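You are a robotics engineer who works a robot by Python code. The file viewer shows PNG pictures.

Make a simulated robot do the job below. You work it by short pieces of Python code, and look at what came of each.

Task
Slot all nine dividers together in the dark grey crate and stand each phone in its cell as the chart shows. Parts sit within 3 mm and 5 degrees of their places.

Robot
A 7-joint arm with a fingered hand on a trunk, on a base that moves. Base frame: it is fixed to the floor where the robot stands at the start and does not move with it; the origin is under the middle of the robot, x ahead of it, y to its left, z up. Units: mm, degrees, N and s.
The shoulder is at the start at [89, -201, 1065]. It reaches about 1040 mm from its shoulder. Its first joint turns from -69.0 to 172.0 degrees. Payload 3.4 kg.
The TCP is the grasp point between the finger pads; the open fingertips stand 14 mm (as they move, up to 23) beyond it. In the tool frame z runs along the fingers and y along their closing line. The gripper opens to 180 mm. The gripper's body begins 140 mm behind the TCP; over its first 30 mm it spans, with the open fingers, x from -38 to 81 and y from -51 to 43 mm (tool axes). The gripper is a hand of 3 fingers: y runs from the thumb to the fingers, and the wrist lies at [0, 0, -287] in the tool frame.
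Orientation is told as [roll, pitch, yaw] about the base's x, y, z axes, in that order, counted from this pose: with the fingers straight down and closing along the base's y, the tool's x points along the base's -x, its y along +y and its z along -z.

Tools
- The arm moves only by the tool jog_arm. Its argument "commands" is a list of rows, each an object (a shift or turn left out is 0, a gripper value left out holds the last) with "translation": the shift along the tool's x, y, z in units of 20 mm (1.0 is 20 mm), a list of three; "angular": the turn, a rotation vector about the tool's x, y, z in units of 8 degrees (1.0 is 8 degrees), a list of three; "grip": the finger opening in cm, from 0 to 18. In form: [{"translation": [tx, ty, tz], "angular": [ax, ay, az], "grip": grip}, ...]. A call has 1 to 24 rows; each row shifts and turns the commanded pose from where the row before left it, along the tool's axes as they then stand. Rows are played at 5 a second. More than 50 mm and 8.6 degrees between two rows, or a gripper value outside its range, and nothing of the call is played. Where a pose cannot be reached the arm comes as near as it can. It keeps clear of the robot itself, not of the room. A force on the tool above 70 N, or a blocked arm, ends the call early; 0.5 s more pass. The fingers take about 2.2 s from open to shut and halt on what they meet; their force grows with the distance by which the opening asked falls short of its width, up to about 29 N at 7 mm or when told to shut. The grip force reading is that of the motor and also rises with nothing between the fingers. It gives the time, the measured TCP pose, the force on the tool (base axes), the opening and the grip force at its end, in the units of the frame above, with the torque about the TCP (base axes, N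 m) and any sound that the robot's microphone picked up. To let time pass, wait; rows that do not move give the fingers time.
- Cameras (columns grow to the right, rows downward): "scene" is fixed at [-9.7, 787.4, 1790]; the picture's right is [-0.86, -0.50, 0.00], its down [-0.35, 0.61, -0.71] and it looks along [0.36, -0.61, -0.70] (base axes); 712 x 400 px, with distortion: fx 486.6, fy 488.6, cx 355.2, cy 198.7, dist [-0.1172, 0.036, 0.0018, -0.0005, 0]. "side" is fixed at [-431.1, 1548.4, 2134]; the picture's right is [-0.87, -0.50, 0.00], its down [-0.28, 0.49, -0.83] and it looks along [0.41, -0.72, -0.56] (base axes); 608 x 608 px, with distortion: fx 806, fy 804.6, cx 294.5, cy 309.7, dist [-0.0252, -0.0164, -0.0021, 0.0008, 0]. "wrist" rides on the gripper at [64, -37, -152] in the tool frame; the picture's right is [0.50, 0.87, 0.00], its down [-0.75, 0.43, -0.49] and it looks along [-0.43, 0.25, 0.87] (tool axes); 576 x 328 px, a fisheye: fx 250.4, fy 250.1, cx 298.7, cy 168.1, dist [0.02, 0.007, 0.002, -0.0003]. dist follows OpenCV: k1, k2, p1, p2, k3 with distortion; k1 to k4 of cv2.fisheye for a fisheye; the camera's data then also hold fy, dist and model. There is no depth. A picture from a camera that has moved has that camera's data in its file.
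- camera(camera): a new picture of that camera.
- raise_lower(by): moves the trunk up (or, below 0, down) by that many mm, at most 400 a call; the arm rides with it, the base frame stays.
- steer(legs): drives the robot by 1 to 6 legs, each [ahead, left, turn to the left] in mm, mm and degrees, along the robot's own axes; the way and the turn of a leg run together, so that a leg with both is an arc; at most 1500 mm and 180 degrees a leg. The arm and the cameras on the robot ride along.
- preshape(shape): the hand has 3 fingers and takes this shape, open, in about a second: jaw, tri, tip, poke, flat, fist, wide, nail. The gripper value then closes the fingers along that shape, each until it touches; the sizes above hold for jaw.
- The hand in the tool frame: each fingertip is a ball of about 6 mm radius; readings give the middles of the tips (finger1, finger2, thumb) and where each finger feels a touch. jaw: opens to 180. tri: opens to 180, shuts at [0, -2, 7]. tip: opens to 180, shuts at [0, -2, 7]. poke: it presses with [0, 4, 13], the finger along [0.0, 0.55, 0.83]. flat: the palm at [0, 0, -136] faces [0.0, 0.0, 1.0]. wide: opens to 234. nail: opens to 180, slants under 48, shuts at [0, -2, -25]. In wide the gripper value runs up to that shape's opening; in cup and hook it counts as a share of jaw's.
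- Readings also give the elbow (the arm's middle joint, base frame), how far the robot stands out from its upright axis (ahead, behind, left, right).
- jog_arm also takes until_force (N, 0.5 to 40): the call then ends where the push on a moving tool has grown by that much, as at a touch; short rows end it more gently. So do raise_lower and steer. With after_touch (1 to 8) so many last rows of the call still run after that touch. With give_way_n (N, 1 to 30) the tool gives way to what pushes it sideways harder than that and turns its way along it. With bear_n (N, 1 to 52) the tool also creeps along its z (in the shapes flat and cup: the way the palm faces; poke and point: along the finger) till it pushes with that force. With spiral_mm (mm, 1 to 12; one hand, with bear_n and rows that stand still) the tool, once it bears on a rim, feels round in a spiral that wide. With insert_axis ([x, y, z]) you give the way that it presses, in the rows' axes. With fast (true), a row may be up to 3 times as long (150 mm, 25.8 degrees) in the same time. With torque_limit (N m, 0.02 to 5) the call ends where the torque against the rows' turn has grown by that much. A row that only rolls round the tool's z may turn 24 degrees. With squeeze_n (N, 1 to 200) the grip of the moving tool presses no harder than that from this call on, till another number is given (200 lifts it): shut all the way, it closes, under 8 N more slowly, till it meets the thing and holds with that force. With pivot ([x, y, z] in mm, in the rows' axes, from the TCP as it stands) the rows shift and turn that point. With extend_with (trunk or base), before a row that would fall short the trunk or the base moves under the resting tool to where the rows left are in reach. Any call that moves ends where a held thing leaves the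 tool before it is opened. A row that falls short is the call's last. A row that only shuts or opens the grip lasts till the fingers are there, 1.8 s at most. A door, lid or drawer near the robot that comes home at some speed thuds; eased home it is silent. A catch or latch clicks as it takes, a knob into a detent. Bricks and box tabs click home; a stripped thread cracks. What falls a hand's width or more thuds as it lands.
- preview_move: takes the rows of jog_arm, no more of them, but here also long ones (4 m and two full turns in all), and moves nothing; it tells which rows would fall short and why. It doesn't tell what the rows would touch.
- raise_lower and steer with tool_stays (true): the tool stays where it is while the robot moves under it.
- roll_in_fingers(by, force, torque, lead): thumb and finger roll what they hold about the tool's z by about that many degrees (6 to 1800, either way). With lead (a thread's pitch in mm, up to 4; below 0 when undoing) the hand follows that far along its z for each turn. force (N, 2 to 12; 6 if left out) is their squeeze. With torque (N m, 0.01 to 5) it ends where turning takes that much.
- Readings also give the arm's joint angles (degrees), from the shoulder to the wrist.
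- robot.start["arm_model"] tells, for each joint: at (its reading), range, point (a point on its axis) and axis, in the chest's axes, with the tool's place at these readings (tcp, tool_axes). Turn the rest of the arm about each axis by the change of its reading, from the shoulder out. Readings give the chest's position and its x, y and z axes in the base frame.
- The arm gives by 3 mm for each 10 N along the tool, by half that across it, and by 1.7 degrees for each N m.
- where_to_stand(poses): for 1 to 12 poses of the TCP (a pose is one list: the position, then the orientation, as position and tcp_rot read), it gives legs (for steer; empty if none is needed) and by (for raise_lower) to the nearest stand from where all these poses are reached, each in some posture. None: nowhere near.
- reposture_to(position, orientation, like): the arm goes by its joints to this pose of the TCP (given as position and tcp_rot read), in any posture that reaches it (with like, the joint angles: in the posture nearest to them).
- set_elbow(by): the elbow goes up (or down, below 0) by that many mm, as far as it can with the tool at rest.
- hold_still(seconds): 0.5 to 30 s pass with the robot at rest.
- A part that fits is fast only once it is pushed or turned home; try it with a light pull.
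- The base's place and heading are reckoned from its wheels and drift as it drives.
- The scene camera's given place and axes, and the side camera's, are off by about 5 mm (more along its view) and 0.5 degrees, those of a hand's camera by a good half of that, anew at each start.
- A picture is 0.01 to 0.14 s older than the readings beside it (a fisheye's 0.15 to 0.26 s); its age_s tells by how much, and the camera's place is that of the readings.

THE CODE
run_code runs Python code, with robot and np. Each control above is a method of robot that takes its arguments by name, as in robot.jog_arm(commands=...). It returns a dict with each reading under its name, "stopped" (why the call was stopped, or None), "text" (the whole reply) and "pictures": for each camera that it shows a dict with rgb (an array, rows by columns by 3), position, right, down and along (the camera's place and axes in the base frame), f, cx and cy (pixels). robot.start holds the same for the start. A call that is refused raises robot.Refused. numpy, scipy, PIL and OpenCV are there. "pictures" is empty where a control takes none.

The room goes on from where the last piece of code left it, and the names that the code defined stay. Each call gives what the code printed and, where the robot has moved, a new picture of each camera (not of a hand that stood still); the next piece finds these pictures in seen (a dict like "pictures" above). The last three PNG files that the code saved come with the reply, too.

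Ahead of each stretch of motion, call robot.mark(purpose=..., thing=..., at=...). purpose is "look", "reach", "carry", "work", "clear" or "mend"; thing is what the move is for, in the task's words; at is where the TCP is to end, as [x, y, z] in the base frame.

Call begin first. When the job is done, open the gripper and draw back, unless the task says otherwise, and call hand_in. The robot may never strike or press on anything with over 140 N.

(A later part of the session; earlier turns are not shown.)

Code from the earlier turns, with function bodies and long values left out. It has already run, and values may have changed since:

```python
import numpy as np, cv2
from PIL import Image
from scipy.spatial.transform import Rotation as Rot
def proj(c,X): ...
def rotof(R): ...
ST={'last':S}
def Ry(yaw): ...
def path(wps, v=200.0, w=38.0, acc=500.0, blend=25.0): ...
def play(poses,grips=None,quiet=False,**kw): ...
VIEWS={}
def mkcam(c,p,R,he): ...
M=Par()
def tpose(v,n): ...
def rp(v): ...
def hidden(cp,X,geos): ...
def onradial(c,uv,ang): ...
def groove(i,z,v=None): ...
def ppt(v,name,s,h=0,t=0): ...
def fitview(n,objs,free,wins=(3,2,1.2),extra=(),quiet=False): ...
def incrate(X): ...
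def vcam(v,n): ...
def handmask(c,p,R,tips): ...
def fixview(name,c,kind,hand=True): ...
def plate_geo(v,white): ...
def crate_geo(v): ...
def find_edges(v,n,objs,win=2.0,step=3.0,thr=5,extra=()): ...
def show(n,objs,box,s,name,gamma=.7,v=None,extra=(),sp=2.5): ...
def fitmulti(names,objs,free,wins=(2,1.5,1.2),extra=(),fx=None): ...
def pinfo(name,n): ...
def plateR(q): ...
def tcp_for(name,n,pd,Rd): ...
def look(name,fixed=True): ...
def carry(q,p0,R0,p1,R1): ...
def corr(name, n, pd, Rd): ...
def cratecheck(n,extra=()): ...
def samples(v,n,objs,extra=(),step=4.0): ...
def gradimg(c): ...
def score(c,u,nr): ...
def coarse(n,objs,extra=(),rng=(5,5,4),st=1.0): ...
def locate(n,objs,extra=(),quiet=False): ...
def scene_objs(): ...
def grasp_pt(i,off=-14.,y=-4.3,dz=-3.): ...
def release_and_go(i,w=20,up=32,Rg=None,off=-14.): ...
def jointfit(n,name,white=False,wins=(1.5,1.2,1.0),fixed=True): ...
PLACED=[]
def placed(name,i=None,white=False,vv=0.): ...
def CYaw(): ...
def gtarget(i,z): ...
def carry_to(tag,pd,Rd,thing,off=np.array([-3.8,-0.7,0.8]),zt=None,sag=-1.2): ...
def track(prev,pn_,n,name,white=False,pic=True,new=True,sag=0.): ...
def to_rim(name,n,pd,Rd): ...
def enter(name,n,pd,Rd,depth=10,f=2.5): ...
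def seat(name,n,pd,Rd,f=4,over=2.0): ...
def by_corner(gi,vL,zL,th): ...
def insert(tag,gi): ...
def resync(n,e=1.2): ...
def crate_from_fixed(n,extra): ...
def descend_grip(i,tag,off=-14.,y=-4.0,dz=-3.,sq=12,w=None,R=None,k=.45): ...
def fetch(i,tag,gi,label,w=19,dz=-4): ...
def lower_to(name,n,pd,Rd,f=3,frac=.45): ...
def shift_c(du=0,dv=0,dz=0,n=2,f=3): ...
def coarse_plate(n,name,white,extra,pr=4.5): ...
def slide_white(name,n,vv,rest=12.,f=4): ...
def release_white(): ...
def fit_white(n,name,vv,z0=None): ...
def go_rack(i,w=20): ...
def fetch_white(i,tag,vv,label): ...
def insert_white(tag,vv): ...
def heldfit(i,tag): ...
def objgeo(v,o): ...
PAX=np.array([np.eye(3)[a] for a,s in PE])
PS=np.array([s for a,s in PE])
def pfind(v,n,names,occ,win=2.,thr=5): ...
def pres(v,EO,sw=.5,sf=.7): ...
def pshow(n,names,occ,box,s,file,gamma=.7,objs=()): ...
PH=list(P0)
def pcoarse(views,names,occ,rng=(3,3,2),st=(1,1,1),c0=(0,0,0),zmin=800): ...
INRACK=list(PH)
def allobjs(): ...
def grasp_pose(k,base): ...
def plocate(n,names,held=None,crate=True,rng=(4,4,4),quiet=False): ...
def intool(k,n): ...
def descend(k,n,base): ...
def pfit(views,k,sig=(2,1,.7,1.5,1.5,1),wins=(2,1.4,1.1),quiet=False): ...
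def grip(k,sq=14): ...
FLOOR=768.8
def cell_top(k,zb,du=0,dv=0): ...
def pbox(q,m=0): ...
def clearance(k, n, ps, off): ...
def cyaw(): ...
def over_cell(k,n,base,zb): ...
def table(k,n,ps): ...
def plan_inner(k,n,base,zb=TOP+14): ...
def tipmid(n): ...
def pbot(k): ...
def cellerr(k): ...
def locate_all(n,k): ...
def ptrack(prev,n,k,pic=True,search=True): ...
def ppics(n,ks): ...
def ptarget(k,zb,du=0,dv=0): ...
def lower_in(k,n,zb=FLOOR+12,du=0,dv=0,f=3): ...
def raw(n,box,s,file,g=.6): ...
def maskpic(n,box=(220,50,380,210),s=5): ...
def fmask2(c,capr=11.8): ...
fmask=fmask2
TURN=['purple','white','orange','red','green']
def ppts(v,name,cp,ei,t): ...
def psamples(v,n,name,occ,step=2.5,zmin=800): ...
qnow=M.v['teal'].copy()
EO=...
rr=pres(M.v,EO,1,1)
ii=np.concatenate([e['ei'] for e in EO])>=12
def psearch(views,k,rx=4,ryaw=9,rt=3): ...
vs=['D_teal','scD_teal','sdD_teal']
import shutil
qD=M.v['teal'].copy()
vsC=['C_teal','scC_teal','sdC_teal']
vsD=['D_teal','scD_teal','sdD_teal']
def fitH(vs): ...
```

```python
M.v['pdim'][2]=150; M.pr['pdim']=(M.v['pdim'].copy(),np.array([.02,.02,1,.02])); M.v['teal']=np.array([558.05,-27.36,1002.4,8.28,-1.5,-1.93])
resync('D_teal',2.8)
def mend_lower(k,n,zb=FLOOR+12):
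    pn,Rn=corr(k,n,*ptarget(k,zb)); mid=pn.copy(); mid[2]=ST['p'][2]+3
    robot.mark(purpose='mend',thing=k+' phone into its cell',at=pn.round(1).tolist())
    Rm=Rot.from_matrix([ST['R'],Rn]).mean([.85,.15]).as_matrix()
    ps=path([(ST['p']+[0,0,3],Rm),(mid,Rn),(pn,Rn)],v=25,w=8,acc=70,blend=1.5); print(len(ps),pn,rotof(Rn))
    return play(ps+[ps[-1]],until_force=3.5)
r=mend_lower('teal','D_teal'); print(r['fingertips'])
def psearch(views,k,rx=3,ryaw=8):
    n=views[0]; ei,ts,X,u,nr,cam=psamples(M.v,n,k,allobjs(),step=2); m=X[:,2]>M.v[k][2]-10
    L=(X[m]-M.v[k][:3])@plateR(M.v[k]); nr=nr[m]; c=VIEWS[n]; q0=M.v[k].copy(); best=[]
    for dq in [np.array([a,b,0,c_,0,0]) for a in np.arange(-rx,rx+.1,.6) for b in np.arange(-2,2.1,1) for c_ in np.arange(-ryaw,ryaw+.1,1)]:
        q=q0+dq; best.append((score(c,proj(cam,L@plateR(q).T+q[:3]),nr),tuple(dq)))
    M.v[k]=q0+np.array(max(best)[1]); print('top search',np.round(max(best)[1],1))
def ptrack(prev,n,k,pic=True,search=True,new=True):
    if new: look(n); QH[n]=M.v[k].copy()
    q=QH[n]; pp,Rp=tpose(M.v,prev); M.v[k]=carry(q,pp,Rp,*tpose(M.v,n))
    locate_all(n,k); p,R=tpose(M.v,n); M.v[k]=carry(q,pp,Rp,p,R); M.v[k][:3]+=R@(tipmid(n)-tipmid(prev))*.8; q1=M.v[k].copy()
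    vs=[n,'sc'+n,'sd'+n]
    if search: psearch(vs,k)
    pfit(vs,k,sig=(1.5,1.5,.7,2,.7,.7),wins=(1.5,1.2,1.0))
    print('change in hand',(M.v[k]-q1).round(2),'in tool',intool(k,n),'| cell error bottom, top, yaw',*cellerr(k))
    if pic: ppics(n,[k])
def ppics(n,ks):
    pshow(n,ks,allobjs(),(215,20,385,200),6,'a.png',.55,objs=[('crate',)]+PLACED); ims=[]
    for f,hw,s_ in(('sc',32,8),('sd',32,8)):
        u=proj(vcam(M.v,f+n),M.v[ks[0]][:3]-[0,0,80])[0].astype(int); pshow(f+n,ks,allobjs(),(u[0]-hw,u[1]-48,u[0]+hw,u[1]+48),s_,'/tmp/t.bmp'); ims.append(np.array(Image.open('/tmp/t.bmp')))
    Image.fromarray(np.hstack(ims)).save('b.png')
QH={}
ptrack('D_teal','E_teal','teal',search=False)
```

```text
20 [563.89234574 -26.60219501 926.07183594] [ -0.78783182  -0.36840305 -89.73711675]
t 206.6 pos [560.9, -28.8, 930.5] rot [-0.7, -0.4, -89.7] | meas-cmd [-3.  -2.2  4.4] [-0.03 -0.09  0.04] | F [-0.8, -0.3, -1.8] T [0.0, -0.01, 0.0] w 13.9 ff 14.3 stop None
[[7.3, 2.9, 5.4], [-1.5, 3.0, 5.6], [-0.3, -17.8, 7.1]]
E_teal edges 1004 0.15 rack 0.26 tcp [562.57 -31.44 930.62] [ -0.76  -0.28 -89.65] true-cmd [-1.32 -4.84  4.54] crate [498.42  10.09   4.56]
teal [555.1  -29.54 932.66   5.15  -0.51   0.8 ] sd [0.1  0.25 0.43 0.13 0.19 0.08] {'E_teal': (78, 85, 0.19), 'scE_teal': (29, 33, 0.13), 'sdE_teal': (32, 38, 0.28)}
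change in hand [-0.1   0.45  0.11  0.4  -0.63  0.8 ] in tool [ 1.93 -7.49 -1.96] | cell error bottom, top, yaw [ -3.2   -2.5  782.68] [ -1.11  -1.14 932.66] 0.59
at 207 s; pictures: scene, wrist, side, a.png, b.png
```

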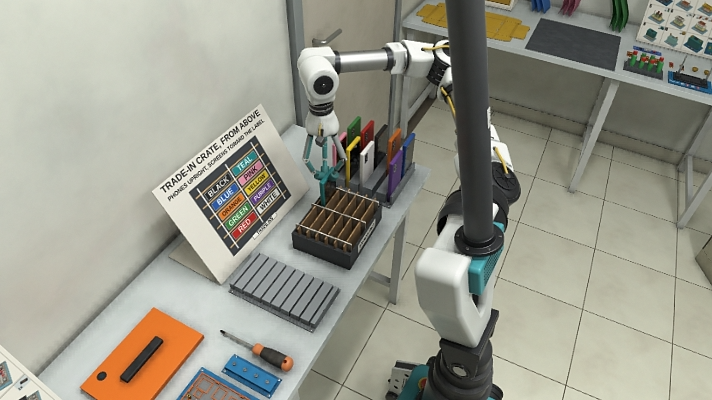

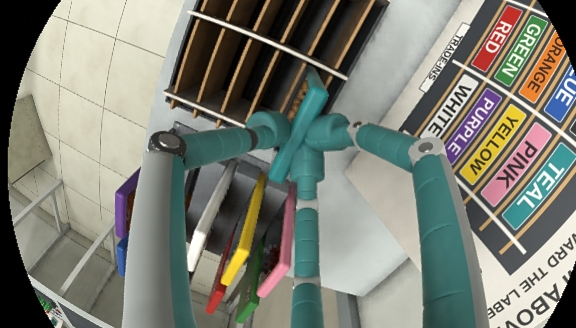

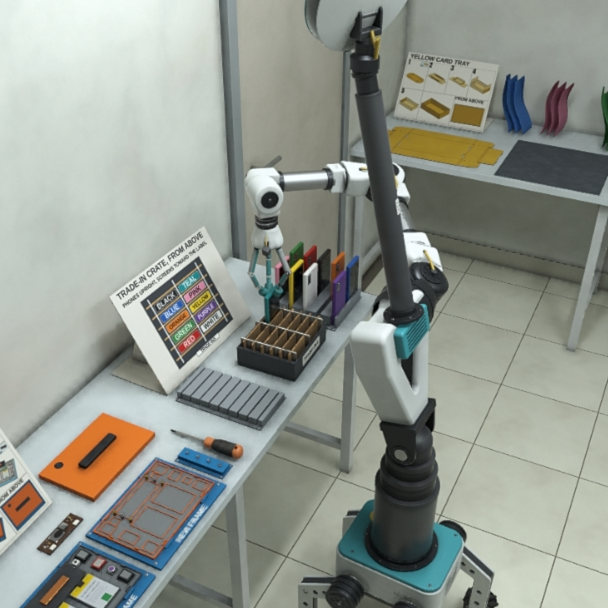

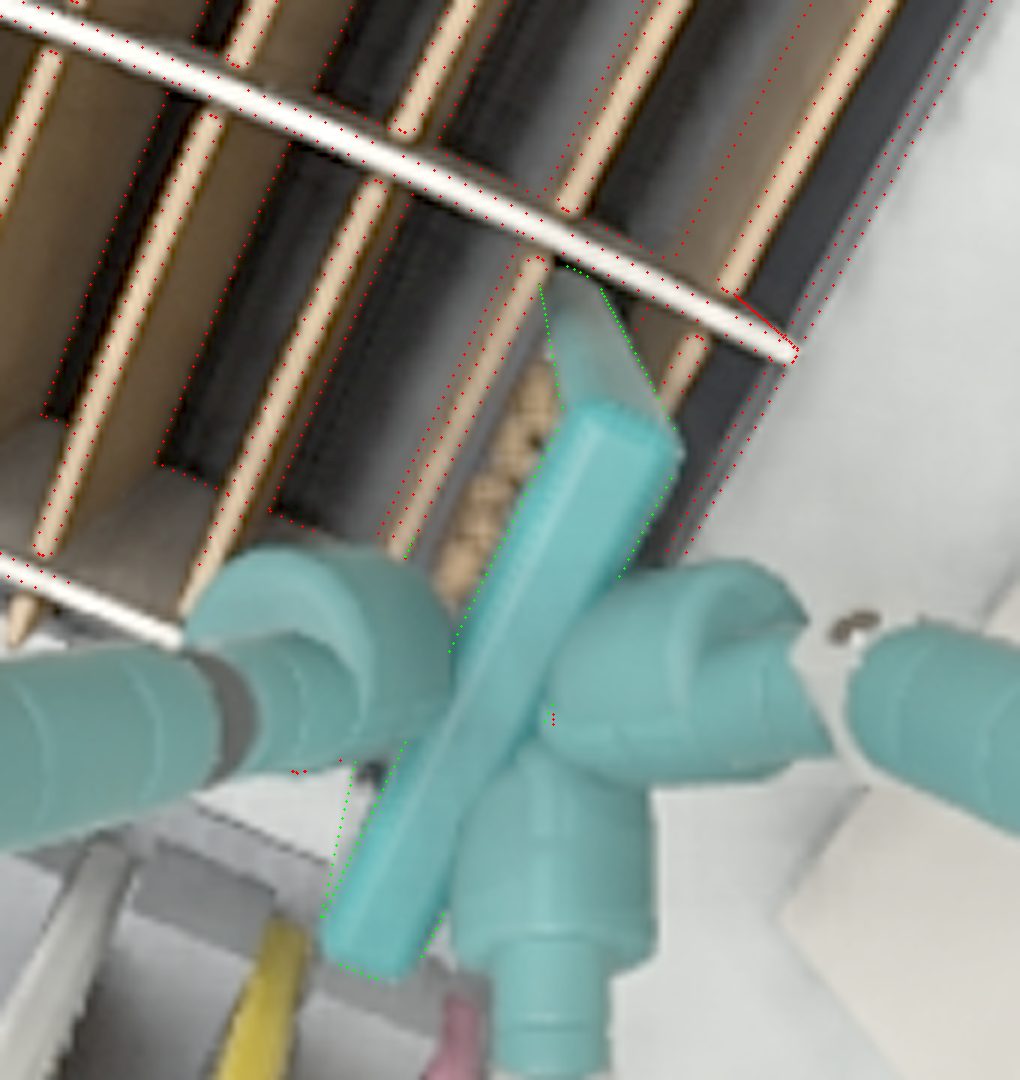

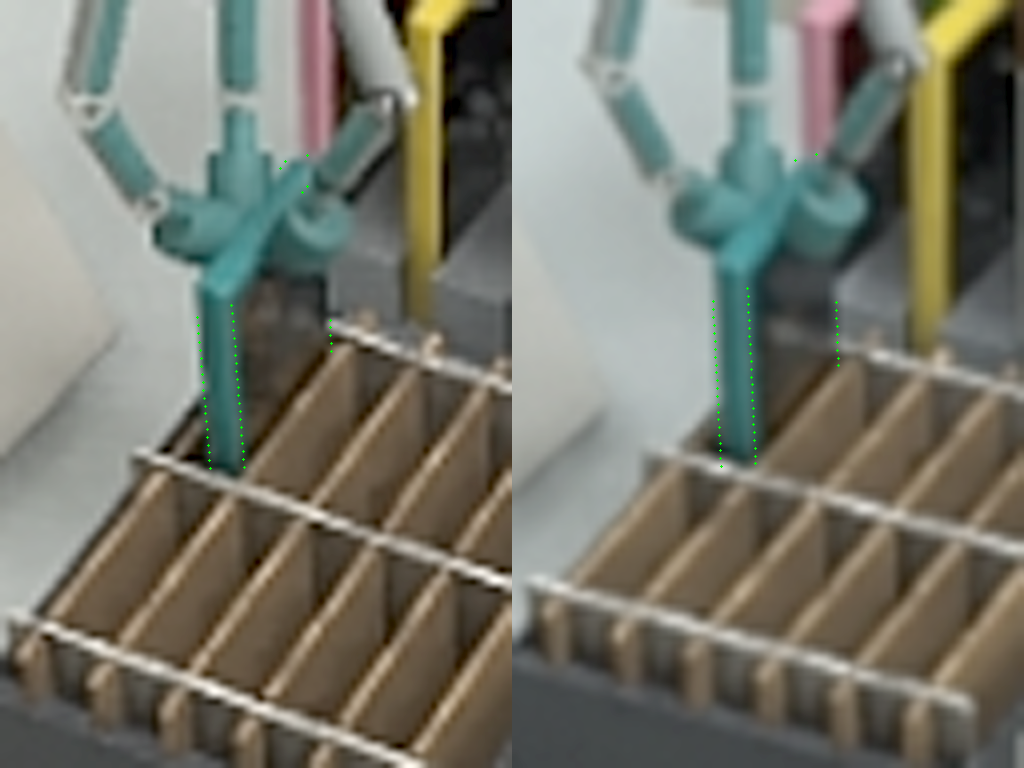

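```python
qE=M.v['teal'].copy(); qDf=np.array([558.05,-27.36,1002.4,8.28,-1.5,-1.93]); ims=[]
for n_ in['H_teal','C_teal','D_teal','E_teal']:
    M.v['teal']=carry(qDf,*tpose(M.v,'D_teal'),*tpose(M.v,n_)); pshow(n_,['teal'],[],(296,56,334,112),11,'/tmp/t.bmp',.45); ims.append(np.array(Image.open('/tmp/t.bmp')))
Image.fromarray(np.hstack(ims)).save('a.png'); ims=[]
for n_ in['scC_teal','sdC_teal','scE_teal','sdE_teal']:
    M.v['teal']=carry(qDf,*tpose(M.v,'D_teal'),*tpose(M.v,n_[2:])); u=proj(vcam(M.v,n_),M.v['teal'][:3]-[0,0,75])[0].astype(int)
    pshow(n_,['teal'],allobjs(),(u[0]-15,u[1]-35,u[0]+15,u[1]+35),13,'/tmp/t.bmp',.6); ims.append(np.array(Image.open('/tmp/t.bmp')))
Image.fromarray(np.hstack(ims)).save('b.png'); print(M.v['teal'],*cellerr('teal'))
```

```text
[555.19906624 -29.99355966 932.54880526   4.74659907   0.11832887   0.00697444] [ -1.07  -1.29 782.55] [ -1.05  -1.6  932.55] 0.19
at 207 s; pictures: a.png, b.png
```

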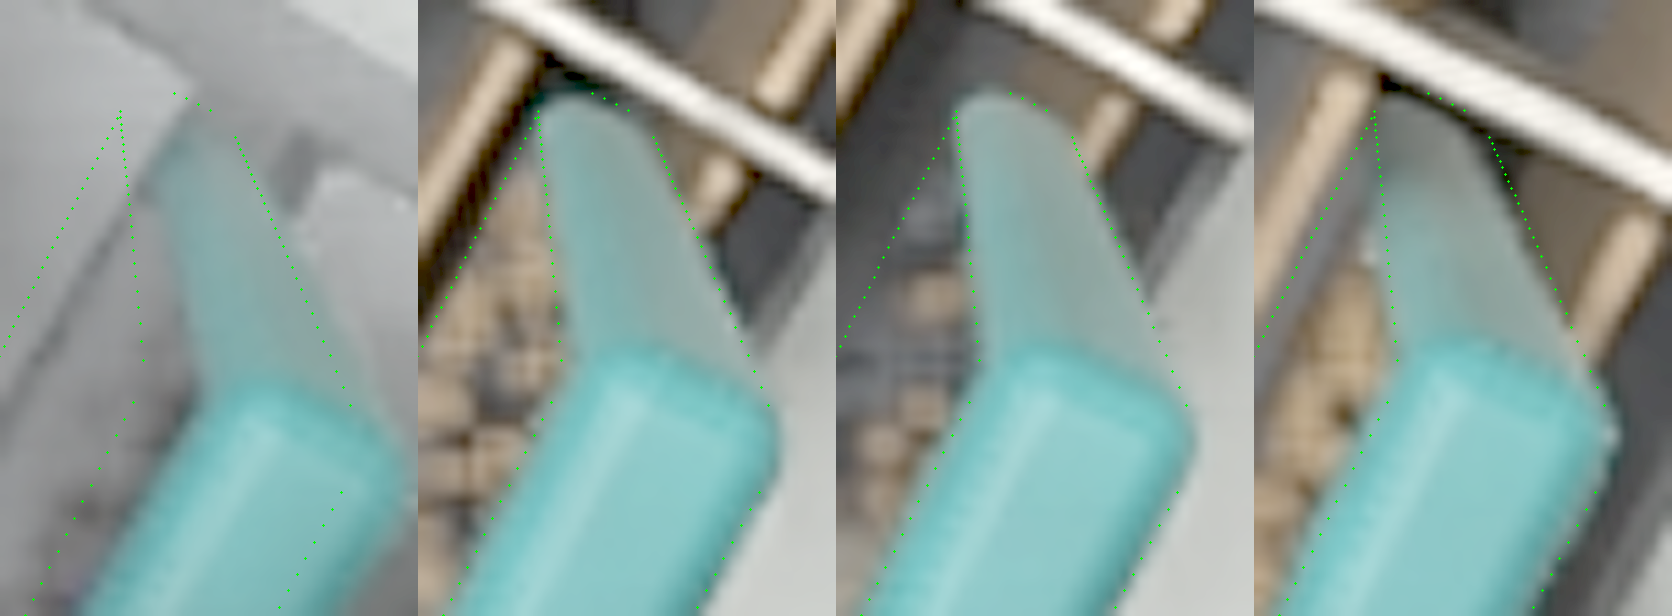

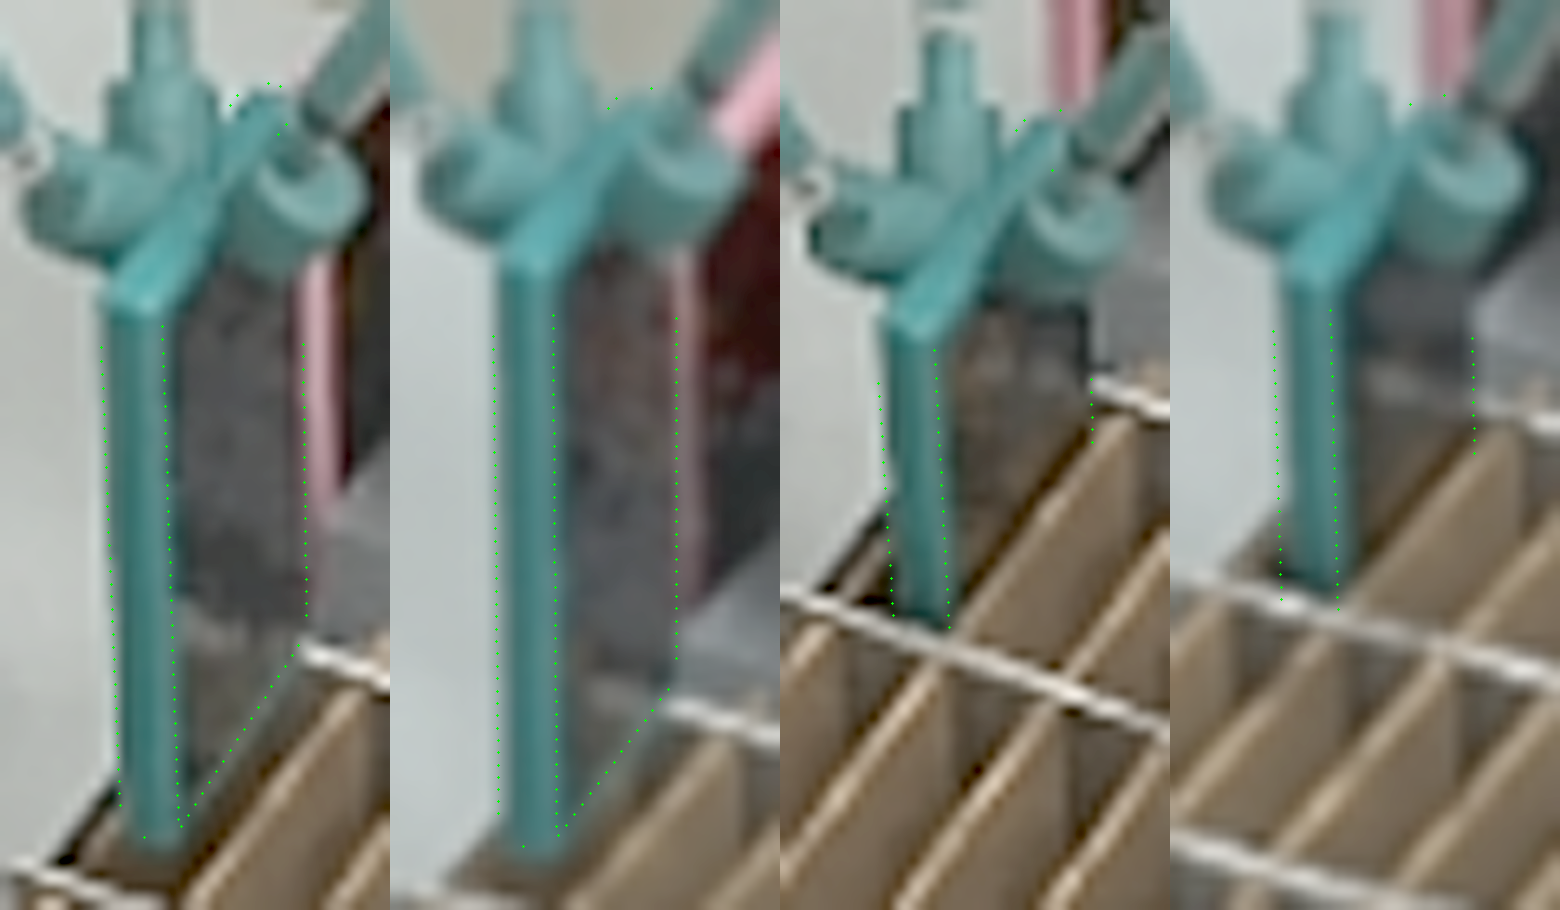

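```python
M.v['pdim'][2]=152; M.pr['pdim']=(M.v['pdim'].copy(),np.array([.02,.02,1,.02]))
_psamples=globals().get('_psamples',psamples)
def psamples(v,n,name,occ,step=2.5,zmin=800):
    ei,ts,X,u,nr,cam=_psamples(v,n,name,occ,step,zmin)
    if len(ei) and 'fixed' not in VIEWS[n] and name not in INRACK:
        sx=1 if name in TURN else -1; c=(cam['position']-v[name][:3])@plateR(v[name])
        if c[0]*sx>0:   # the screen faces the camera: its outer border mirrors the room
            ok=~((ei<12)&(PS[ei%12,0]==sx)); return ei[ok],ts[ok],X[ok],u[ok],nr[ok],cam
    return ei,ts,X,u,nr,cam
vsE=['E_teal','scE_teal','sdE_teal']
for q_ in(qE,carry(qDf,*tpose(M.v,'D_teal'),*tpose(M.v,'E_teal'))):
    M.v['teal']=q_.copy(); pfit(vsE,'teal',sig=(1.5,1.5,.7,2,.7,.7),wins=(1.5,1.2,1.0,1.0)); print(intool('teal','E_teal'),*cellerr('teal'))
qE2=M.v['teal'].copy()
for n_ in['C_teal','D_teal']:
    M.v['teal']=carry(qE2,*tpose(M.v,'E_teal'),*tpose(M.v,n_)); q_=M.v['teal'].copy(); pfit([n_,'sc'+n_,'sd'+n_],'teal',sig=(1.5,1.5,.7,2,.7,.7),wins=(1.5,1.2,1.0,1.0)); print((M.v['teal']-q_).round(2),intool('teal',n_),*cellerr('teal'))
M.v['teal']=qE2.copy()
```

```text
teal [555.07 -29.5  932.72   5.14  -0.64   0.67] sd [0.1  0.25 0.45 0.14 0.22 0.24] {'E_teal': (62, 67, 0.21), 'scE_teal': (31, 35, 0.14), 'sdE_teal': (31, 38, 0.29)}
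[ 1.98 -7.52 -2.01] [ -2.89  -2.81 780.74] [ -1.13  -1.1  932.72] 0.59
teal [555.1  -29.56 932.83   5.21  -0.12   1.17] sd [0.1  0.25 0.45 0.14 0.26 0.26] {'E_teal': (63, 69, 0.26), 'scE_teal': (31, 33, 0.13), 'sdE_teal': (33, 39, 0.21)}
[ 1.91 -7.49 -2.12] [ -4.2   -1.51 780.86] [ -1.11  -1.16 932.83] 0.65
teal [ 553.48  -27.77 1013.94    7.91    0.72   -0.12] sd [0.11 0.25 0.43 0.14 0.25 0.15] {'C_teal': (64, 72, 0.18), 'scC_teal': (80, 84, 0.12), 'sdC_teal': (79, 86, 0.16)}
[ 0.34 -0.42 -0.03 -0.82  0.44 -0.53] [ 1.47 -7.17 -2.1 ] [ -2.39   2.69 861.96] [  -2.59    0.75 1013.94] 3.36
teal [ 558.05  -27.31 1002.78    8.31   -1.51   -1.92] sd [0.12 0.27 0.43 0.13 0.22 0.14] {'D_teal': (64, 70, 0.2), 'scD_teal': (72, 81, 0.15), 'sdD_teal': (77, 84, 0.27)}
[ 0.14 -0.39  0.11 -0.41  0.24 -1.17] [ 1.52 -7.38 -2.22] [  7.36  -2.83 850.92] [   2.01    0.85 1002.78] 3.76
at 207 s; pictures: none, as the robot has not moved
```

```python
M.v['teal']=np.array([555.08,-29.52,932.6,5.15,-.42,.8])
def set_down(k,n,dz=0.,f=2.5,du=0,dv=0):
    pn,Rn=corr(k,n,*ptarget(k,FLOOR+dz,du,dv))
    if np.degrees(Rot.from_matrix(Rn.T@ST['R']).magnitude())<.3: Rn=ST['R']
    mid=pn.copy(); mid[2]=ST['p'][2]-3
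    robot.mark(purpose='carry',thing=k+' phone onto the floor of its cell',at=pn.round(1).tolist())
    ps=path([(mid,Rn),(pn,Rn)],v=10,w=3,acc=30,blend=1)
    return play(ps+[ps[-1]]*2,until_force=f)
r=set_down('teal','E_teal',0.5); print(r['fingertips'])
ptrack('E_teal','F_teal','teal',search=False)
```

```text
t 208.8 pos [563.3, -28.1, 921.1] rot [-0.3, -0.1, -90.2] | meas-cmd [-1.6 -2.6  6.2] [-0.22  0.27  0.13] | F [0.0, -0.9, -1.1] T [0.02, -0.02, 0.02] w 14.4 ff 14.2 stop stopped in row 9: the force on the tool changed by as much as was asked; the commanded pose now lies on the row's line, as far along as the tool got
[[7.3, 2.9, 5.4], [-1.5, 3.0, 5.6], [-0.3, -17.8, 7.1]]
F_teal edges 973 0.14 rack 0.21 tcp [565.43 -29.58 920.68] [ -0.34   0.01 -90.16] true-cmd [ 0.49 -4.12  5.82] crate [498.42  10.18   4.55]
teal [557.93 -27.75 923.1    4.64   0.11   0.45] sd [0.1  0.26 0.46 0.14 0.35 0.33] {'F_teal': (62, 67, 0.27), 'scF_teal': (25, 31, 0.08), 'sdF_teal': (28, 33, 0.15)}
change in hand [-0.01 -0.15  0.49 -0.01  0.27  0.1 ] in tool [ 1.81 -7.51 -2.38] | cell error bottom, top, yaw [  0.66   0.63 771.11] [  1.85   0.34 923.1 ] 0.09
at 209 s; pictures: scene, wrist, side, a.png, b.png
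```

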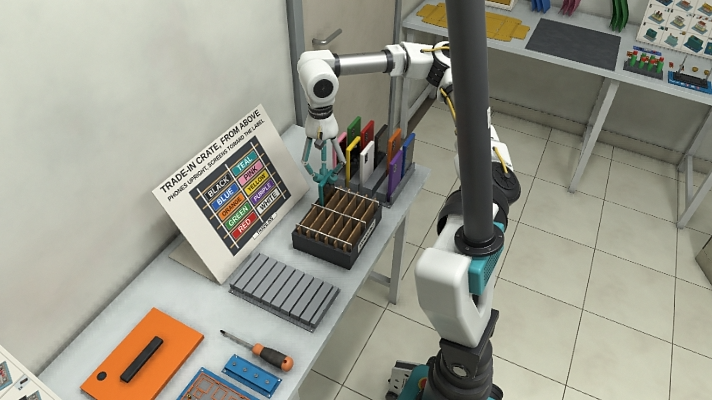

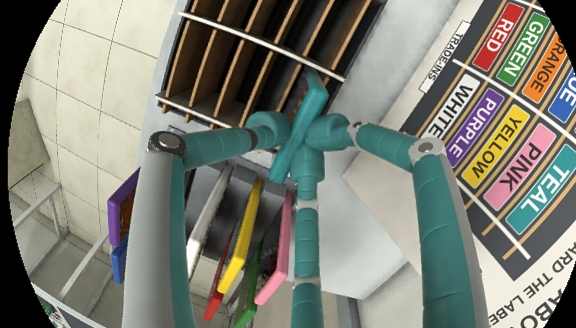

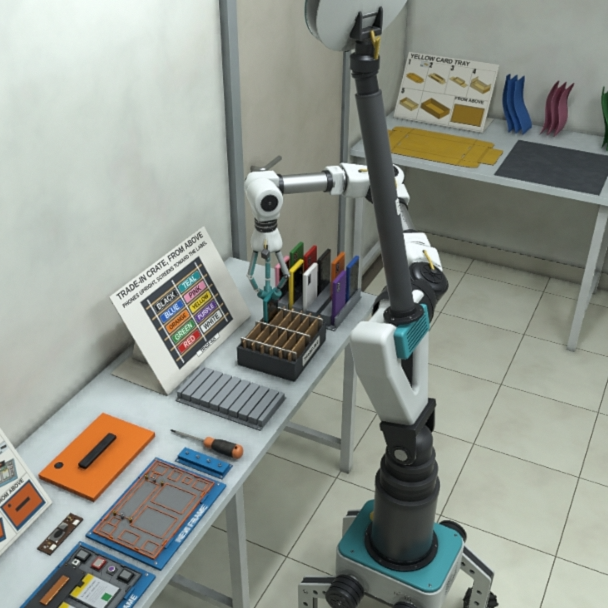

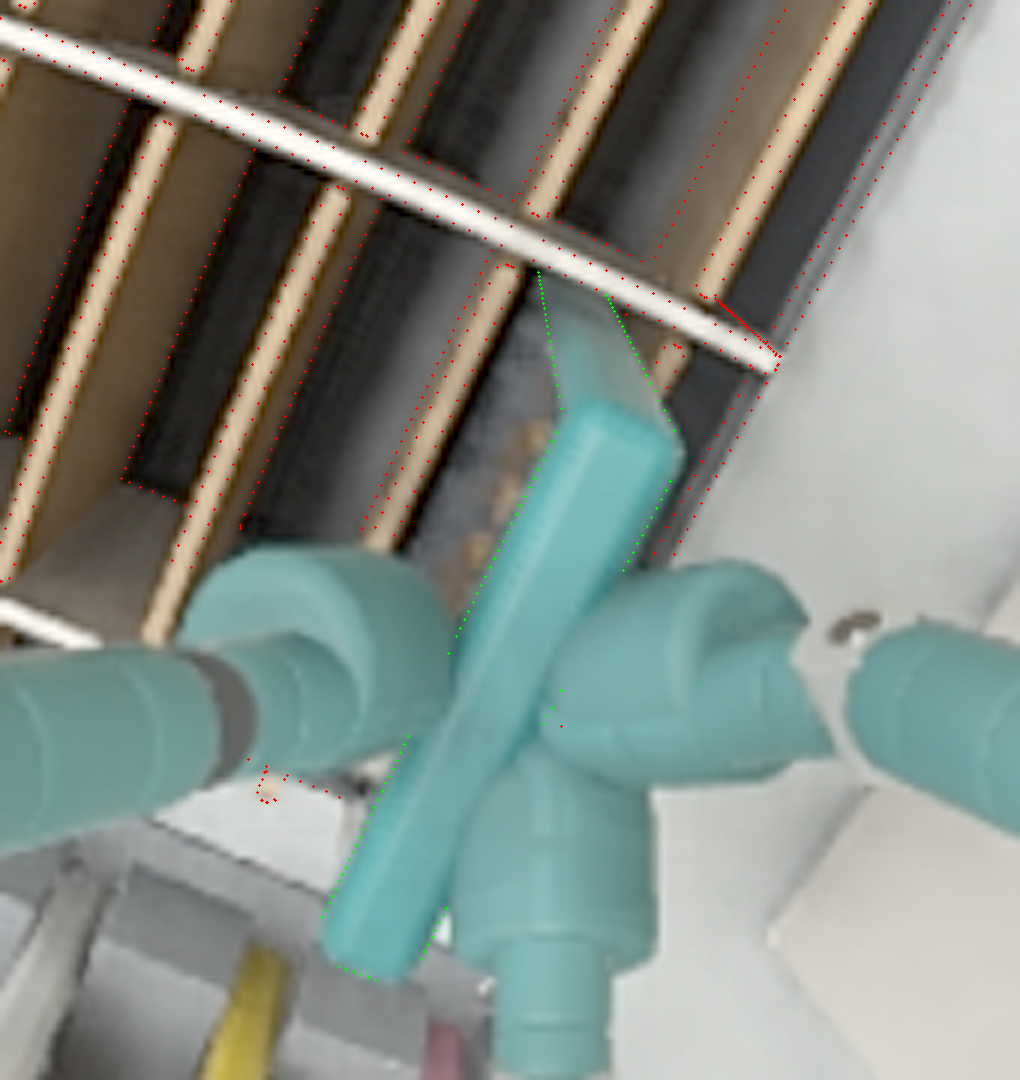

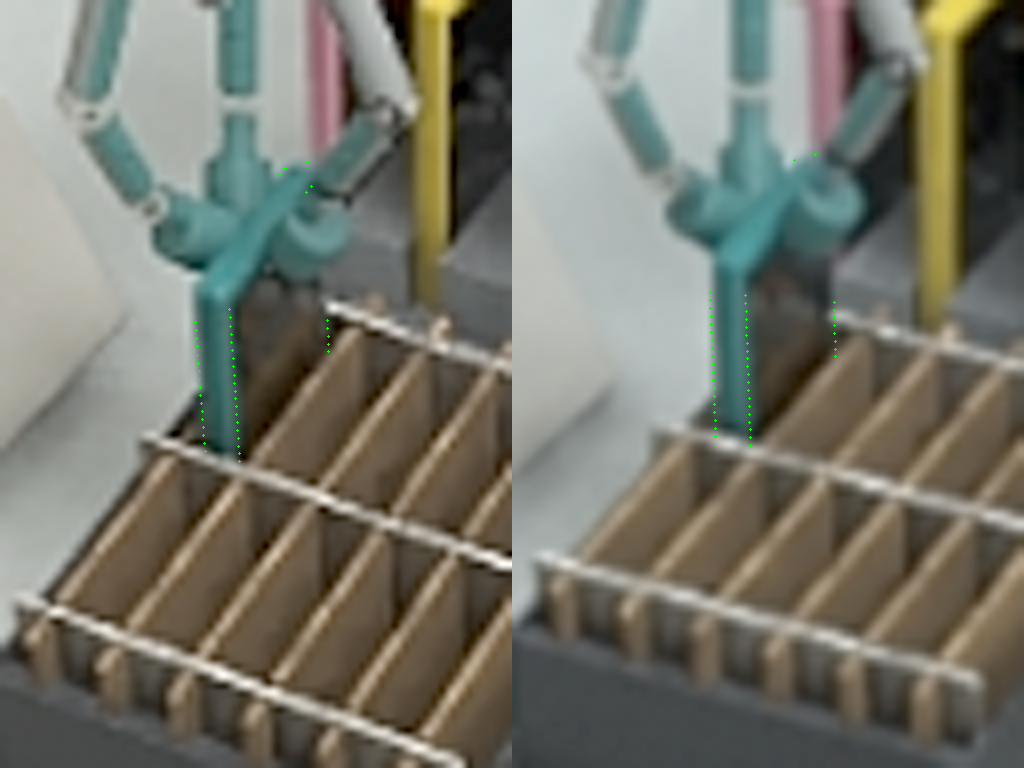

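```python
resync('F_teal',3.0)
def release1(k,shift,ws=(4,8,12,16,22)):
    p,R=ST['p'].copy(),ST['R']
    robot.mark(purpose='clear',thing=k+' phone',at=(p+R[:,1]*shift).round(1).tolist())
    return play([(p+R[:,1]*shift*min(1,w/16),R) for w in ws]+[(p+R[:,1]*shift,R)],list(ws)+[ws[-1]])
r=release1('teal',-4.2); print(r['fingertips'],r['touch'],r['finger_force'])
def pstand(n,k,pic=True,fixed=True):
    look(n,fixed); locate_all(n,k); q=M.v[k].copy(); vs=[n]+(['sc'+n,'sd'+n] if fixed else [])
    psearch(vs,k,rx=5,ryaw=4); M.v[k][5]+=np.degrees(((M.v[k][:3]-q[:3])@plateR(q))[0]/150)
    pfit(vs,k,sig=(1.5,1.5,.7,2,.4,.7),wins=(1.5,1.2,1.0)); print('in tool',intool(k,n),'| cell error bottom, top, yaw',*cellerr(k))
    if pic: ppics(n,[k])
pstand('R_teal','teal')
```

```text
t 210.8 pos [560.4, -27.3, 921.8] rot [-0.3, -0.1, -90.2] | meas-cmd [-0.3 -1.9  4.1] [-0.22  0.27  0.13] | F [0.0, -0.2, -0.2] T [0.04, -0.04, 0.01] w 22.1 ff 0.2 stop None
Traceback (most recent call last):
  File "code108", line 6, in <module>
    r=release1('teal',-4.2); print(r['fingertips'],r['touch'],r['finger_force'])
                                                   ~^^^^^^^^^
KeyError: 'touch'
at 211 s; pictures: scene, wrist, side
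```

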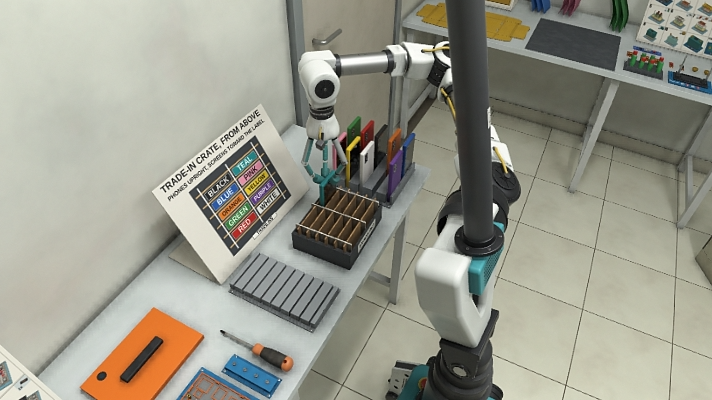

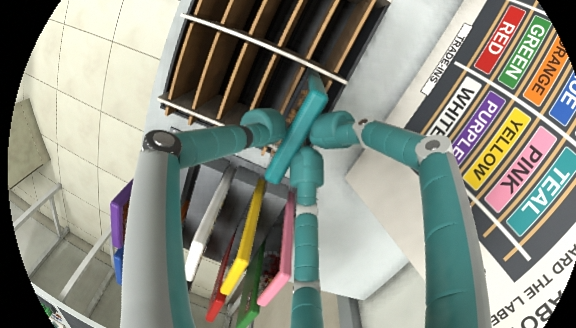

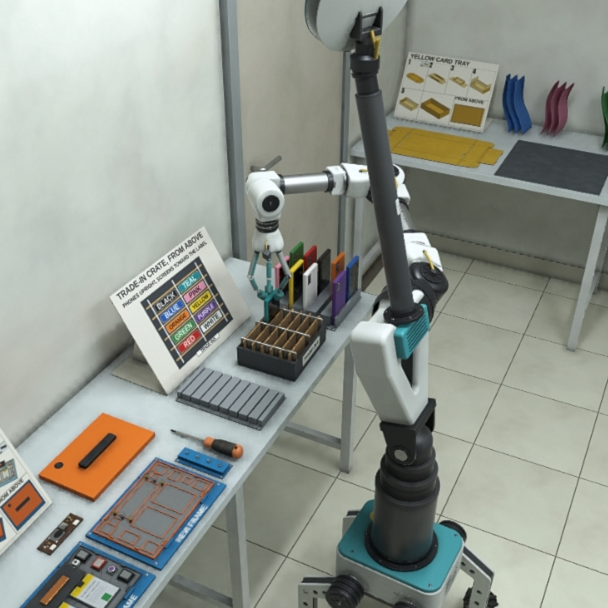

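```python
print(ST['last']['fingertips'])
def pstand(n,k,pic=True,fixed=True):
    look(n,fixed); locate_all(n,k); q=M.v[k].copy(); vs=[n]+(['sc'+n,'sd'+n] if fixed else [])
    psearch(vs,k,rx=5,ryaw=5); M.v[k][5]+=np.degrees(((M.v[k][:3]-q[:3])@plateR(q))[0]/150)
    pfit(vs,k,sig=(1.5,1.5,.7,2,.4,.7),wins=(1.5,1.2,1.0)); print('in tool',intool(k,n),'| cell error bottom, top, yaw',*cellerr(k))
    if pic: ppics(n,[k])
pstand('R_teal','teal')
```

```text
[[10.3, 4.0, 5.3], [-4.9, 5.8, 6.3], [0.0, -21.7, 7.3]]
R_teal edges 981 0.14 rack 0.29 tcp [561.59 -28.89 920.72] [ -0.35  -0.01 -90.15] true-cmd [ 0.86 -3.46  3.04] crate [498.48  10.02   4.55]
top search [-5.  0.  0. -4.  0.  0.]
teal [553.09 -28.82 922.97   1.05   0.02  -0.93] sd [0.09 0.28 0.46 0.15 0.28 0.27] {'R_teal': (80, 91, 0.29), 'scR_teal': (24, 28, 0.19), 'sdR_teal': (24, 30, 0.27)}
in tool [ 0.05 -8.51 -2.2 ] | cell error bottom, top, yaw [ -0.63  -0.27 770.99] [ -3.1   -0.18 922.97] -3.5
at 211 s; pictures: a.png, b.png
```

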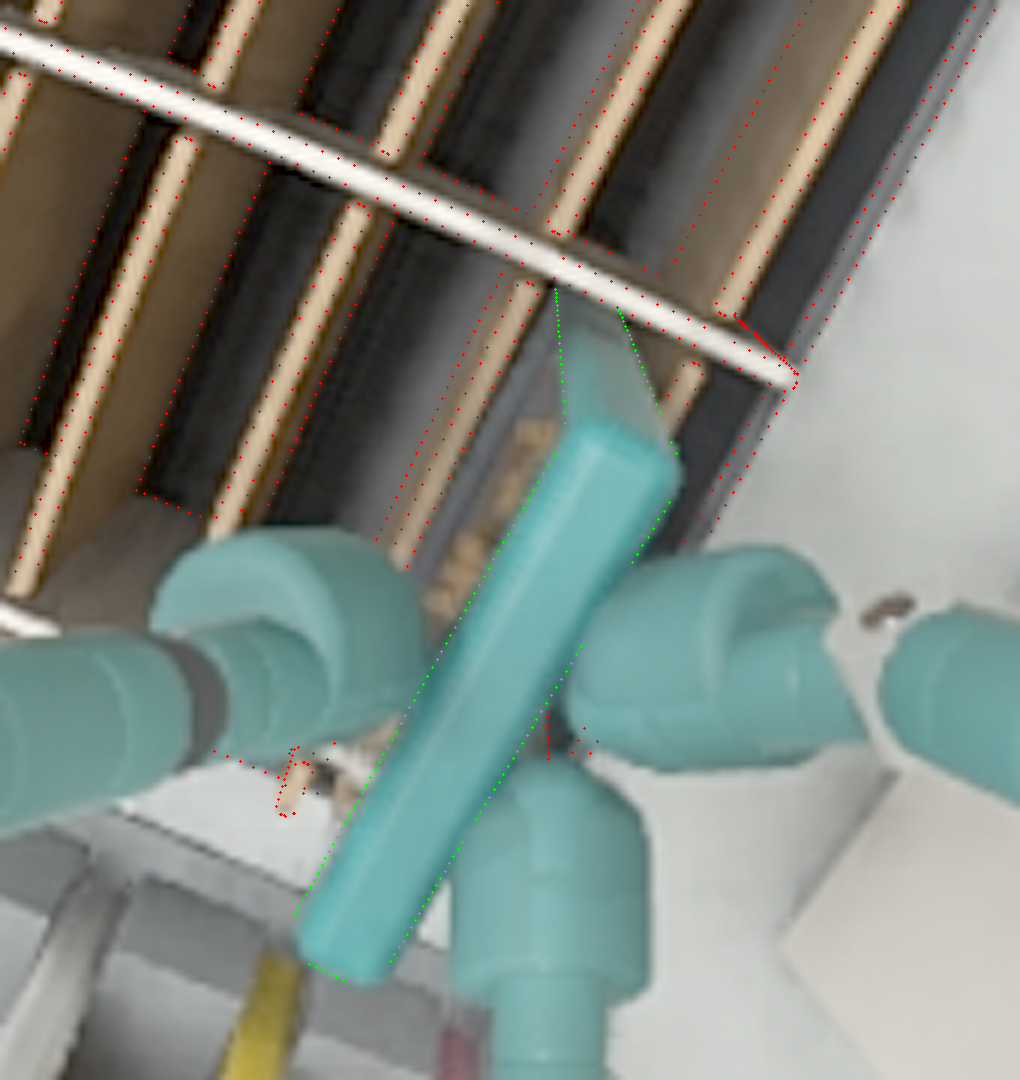

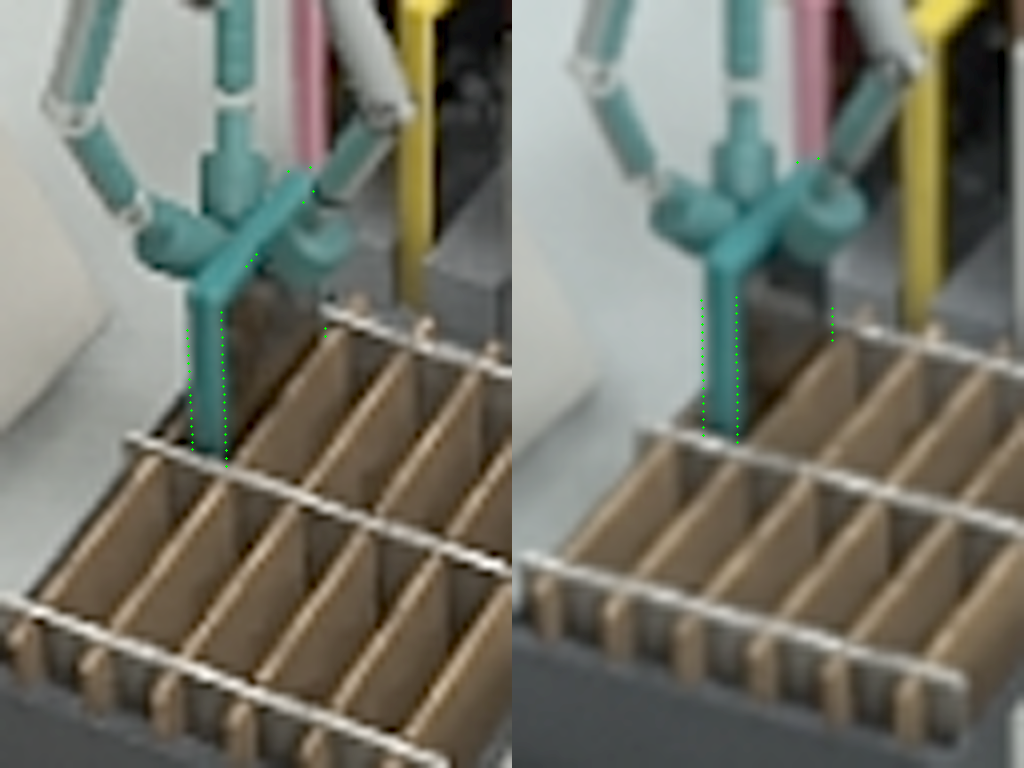

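```python
def square_up(k,n,w=14):
    p,R=tpose(M.v,n); c=VIEWS[n]; Rg=Ry(cyaw()+270); b=pbot(k); pg=np.r_[b[:2],p[2]]+Rg[:,1]*4.3; pg[2]=p[2]
    pn=pg+(c['cp']-p); robot.mark(purpose='mend',thing=k+' phone',at=pg.round(1).tolist())
    ps=path([(pn,Rg)],v=10,w=6,acc=30); play(ps+[ps[-1]],[30]*(len(ps)+1),quiet=True); print(ST['last']['fingertips'])
    r=play([(pn,Rg)]*2,[w,w],squeeze_n=14); print(r['fingertips'],r.get('touch')); return r
r=square_up('teal','R_teal')
M.v['teal'][:2]=pbot('teal')[:2]; M.v['teal'][3:]=[3.5,0,0]
pstand('S_teal','teal')
```

```text
[[18.2, 10.6, 6.2], [-19.0, 11.2, 7.2], [0.0, -21.7, 7.3]]
t 214.0 pos [559.3, -27.0, 919.6] rot [-0.3, -0.4, -85.5] | meas-cmd [ 0.3 -2.1  1.9] [-0.42  0.27 -0.05] | F [0.2, 0.6, 0.3] T [-0.01, -0.02, -0.01] w 17.6 ff 13.9 stop None
[[4.5, 5.6, 4.3], [-4.2, 4.5, 5.1], [-0.2, -15.0, 5.6]] [[4.6, 2.4, 5.0], [-4.5, 2.3, 5.9], [-0.5, -12.1, 5.4]]
S_teal edges 1022 0.15 rack 0.25 tcp [560.14 -28.53 919.31] [ -0.28  -0.12 -85.33] true-cmd [ 1.15 -3.61  1.64] crate [498.41  10.21   4.56]
top search [-0.8  1.   0.   0.   0.   0. ]
teal [554.61 -28.15 923.5    3.19   0.24  -1.02] sd [0.11 0.23 0.44 0.15 0.26 0.3 ] {'S_teal': (64, 69, 0.24), 'scS_teal': (30, 33, 0.18), 'sdS_teal': (26, 32, 0.23)}
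in tool [ 0.82 -5.5  -4.16] | cell error bottom, top, yaw [  1.24   0.73 771.53] [ -1.48   0.17 923.5 ] -1.37
at 214 s; pictures: scene, wrist, side, a.png, b.png
```

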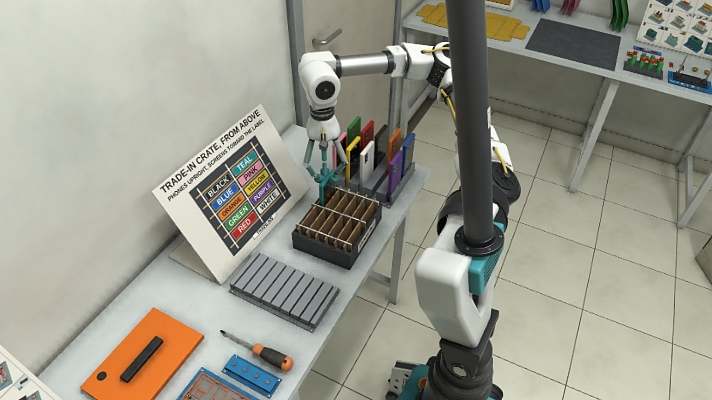

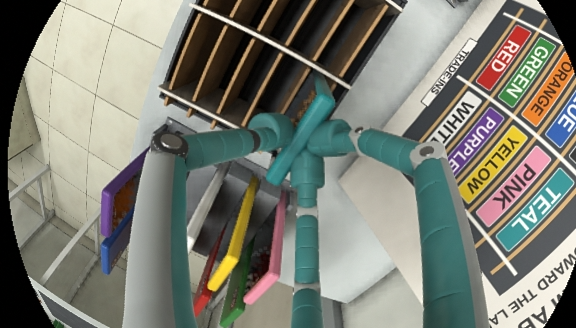

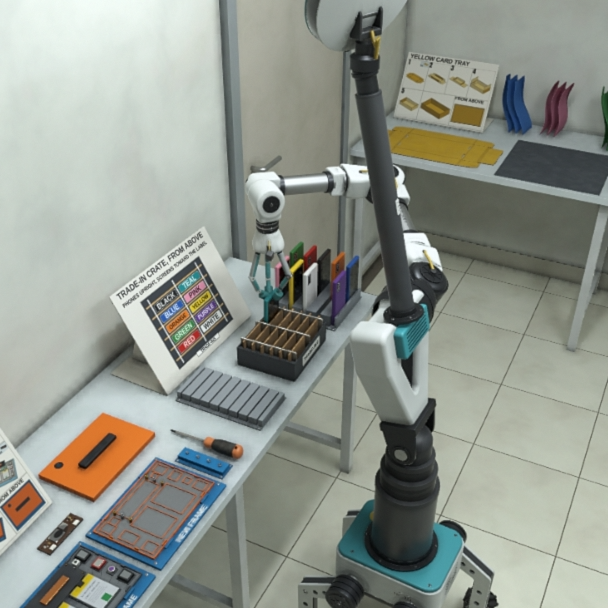

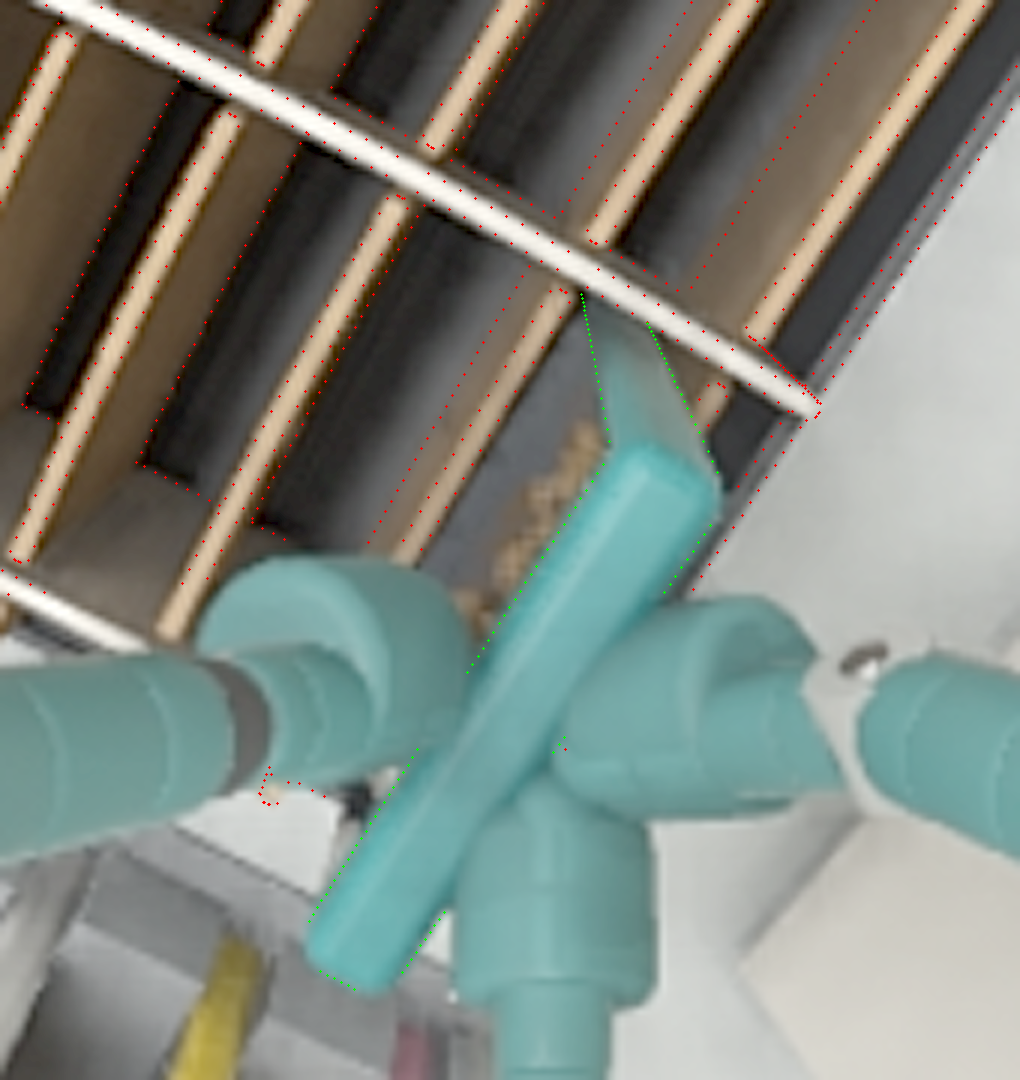

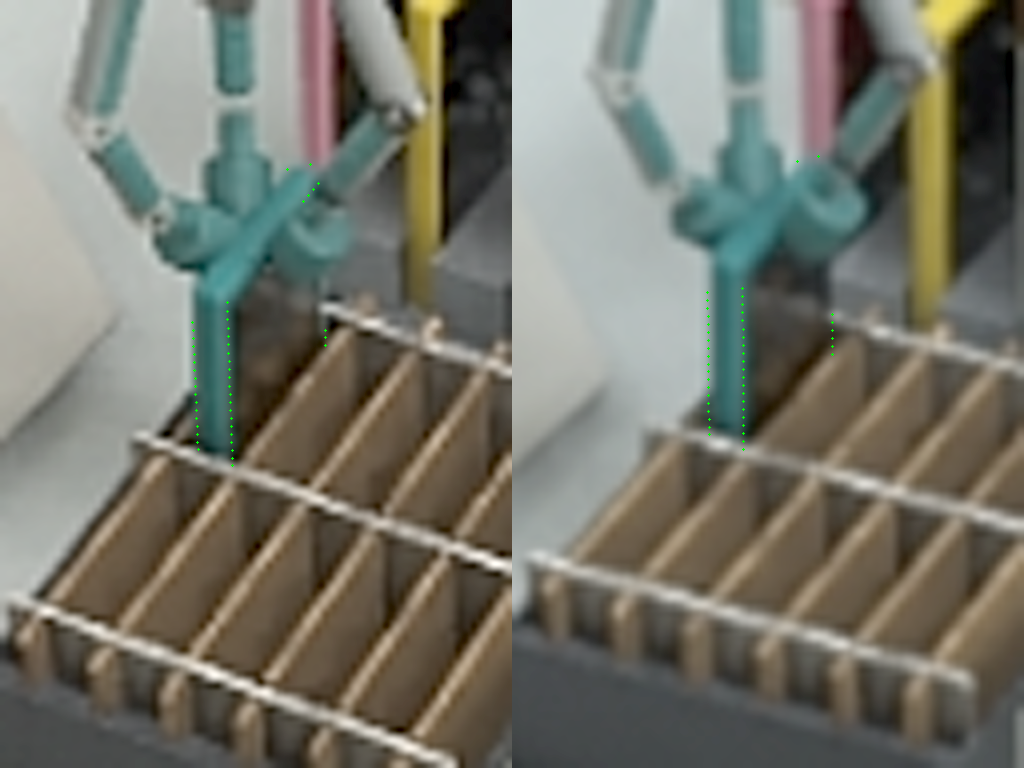

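```python
def open_up(k,ws=(19,24)):
    p,R=ST['p'].copy(),ST['R']
    robot.mark(purpose='clear',thing=k+' phone',at=(p+[0,0,25]).round(1).tolist())
    r=play([(p,R)]*len(ws),list(ws)); print(r['fingertips'],r.get('touch')); return r
r=open_up('teal',(25,)); pstand('T_teal','teal')
```

```text
t 215.5 pos [559.2, -27.0, 919.9] rot [-0.4, -0.4, -85.5] | meas-cmd [ 0.2 -2.1  2.2] [-0.43  0.37 -0.05] | F [-0.3, -0.4, 0.4] T [-0.02, 0.0, 0.04] w 24.6 ff 0.0 stop None
[[15.2, 10.6, 7.0], [-17.0, 8.7, 7.9], [0.2, -18.8, 6.7]] None
T_teal edges 1030 0.15 rack 0.25 tcp [560.08 -28.5  919.58] [ -0.35  -0.14 -85.33] true-cmd [ 1.09 -3.58  1.9 ] crate [498.41  10.2    4.55]
top search [ 0.4  1.   0.  -2.   0.   0. ]
teal [554.99 -28.35 923.17   2.04   0.43  -0.55] sd [0.11 0.22 0.43 0.15 0.26 0.31] {'T_teal': (79, 97, 0.26), 'scT_teal': (26, 30, 0.14), 'sdT_teal': (26, 30, 0.33)}
in tool [ 0.55 -5.08 -3.56] | cell error bottom, top, yaw [  0.38   1.03 771.18] [ -1.12  -0.05 923.17] -2.51
at 215 s; pictures: scene, wrist, side, a.png, b.png
```

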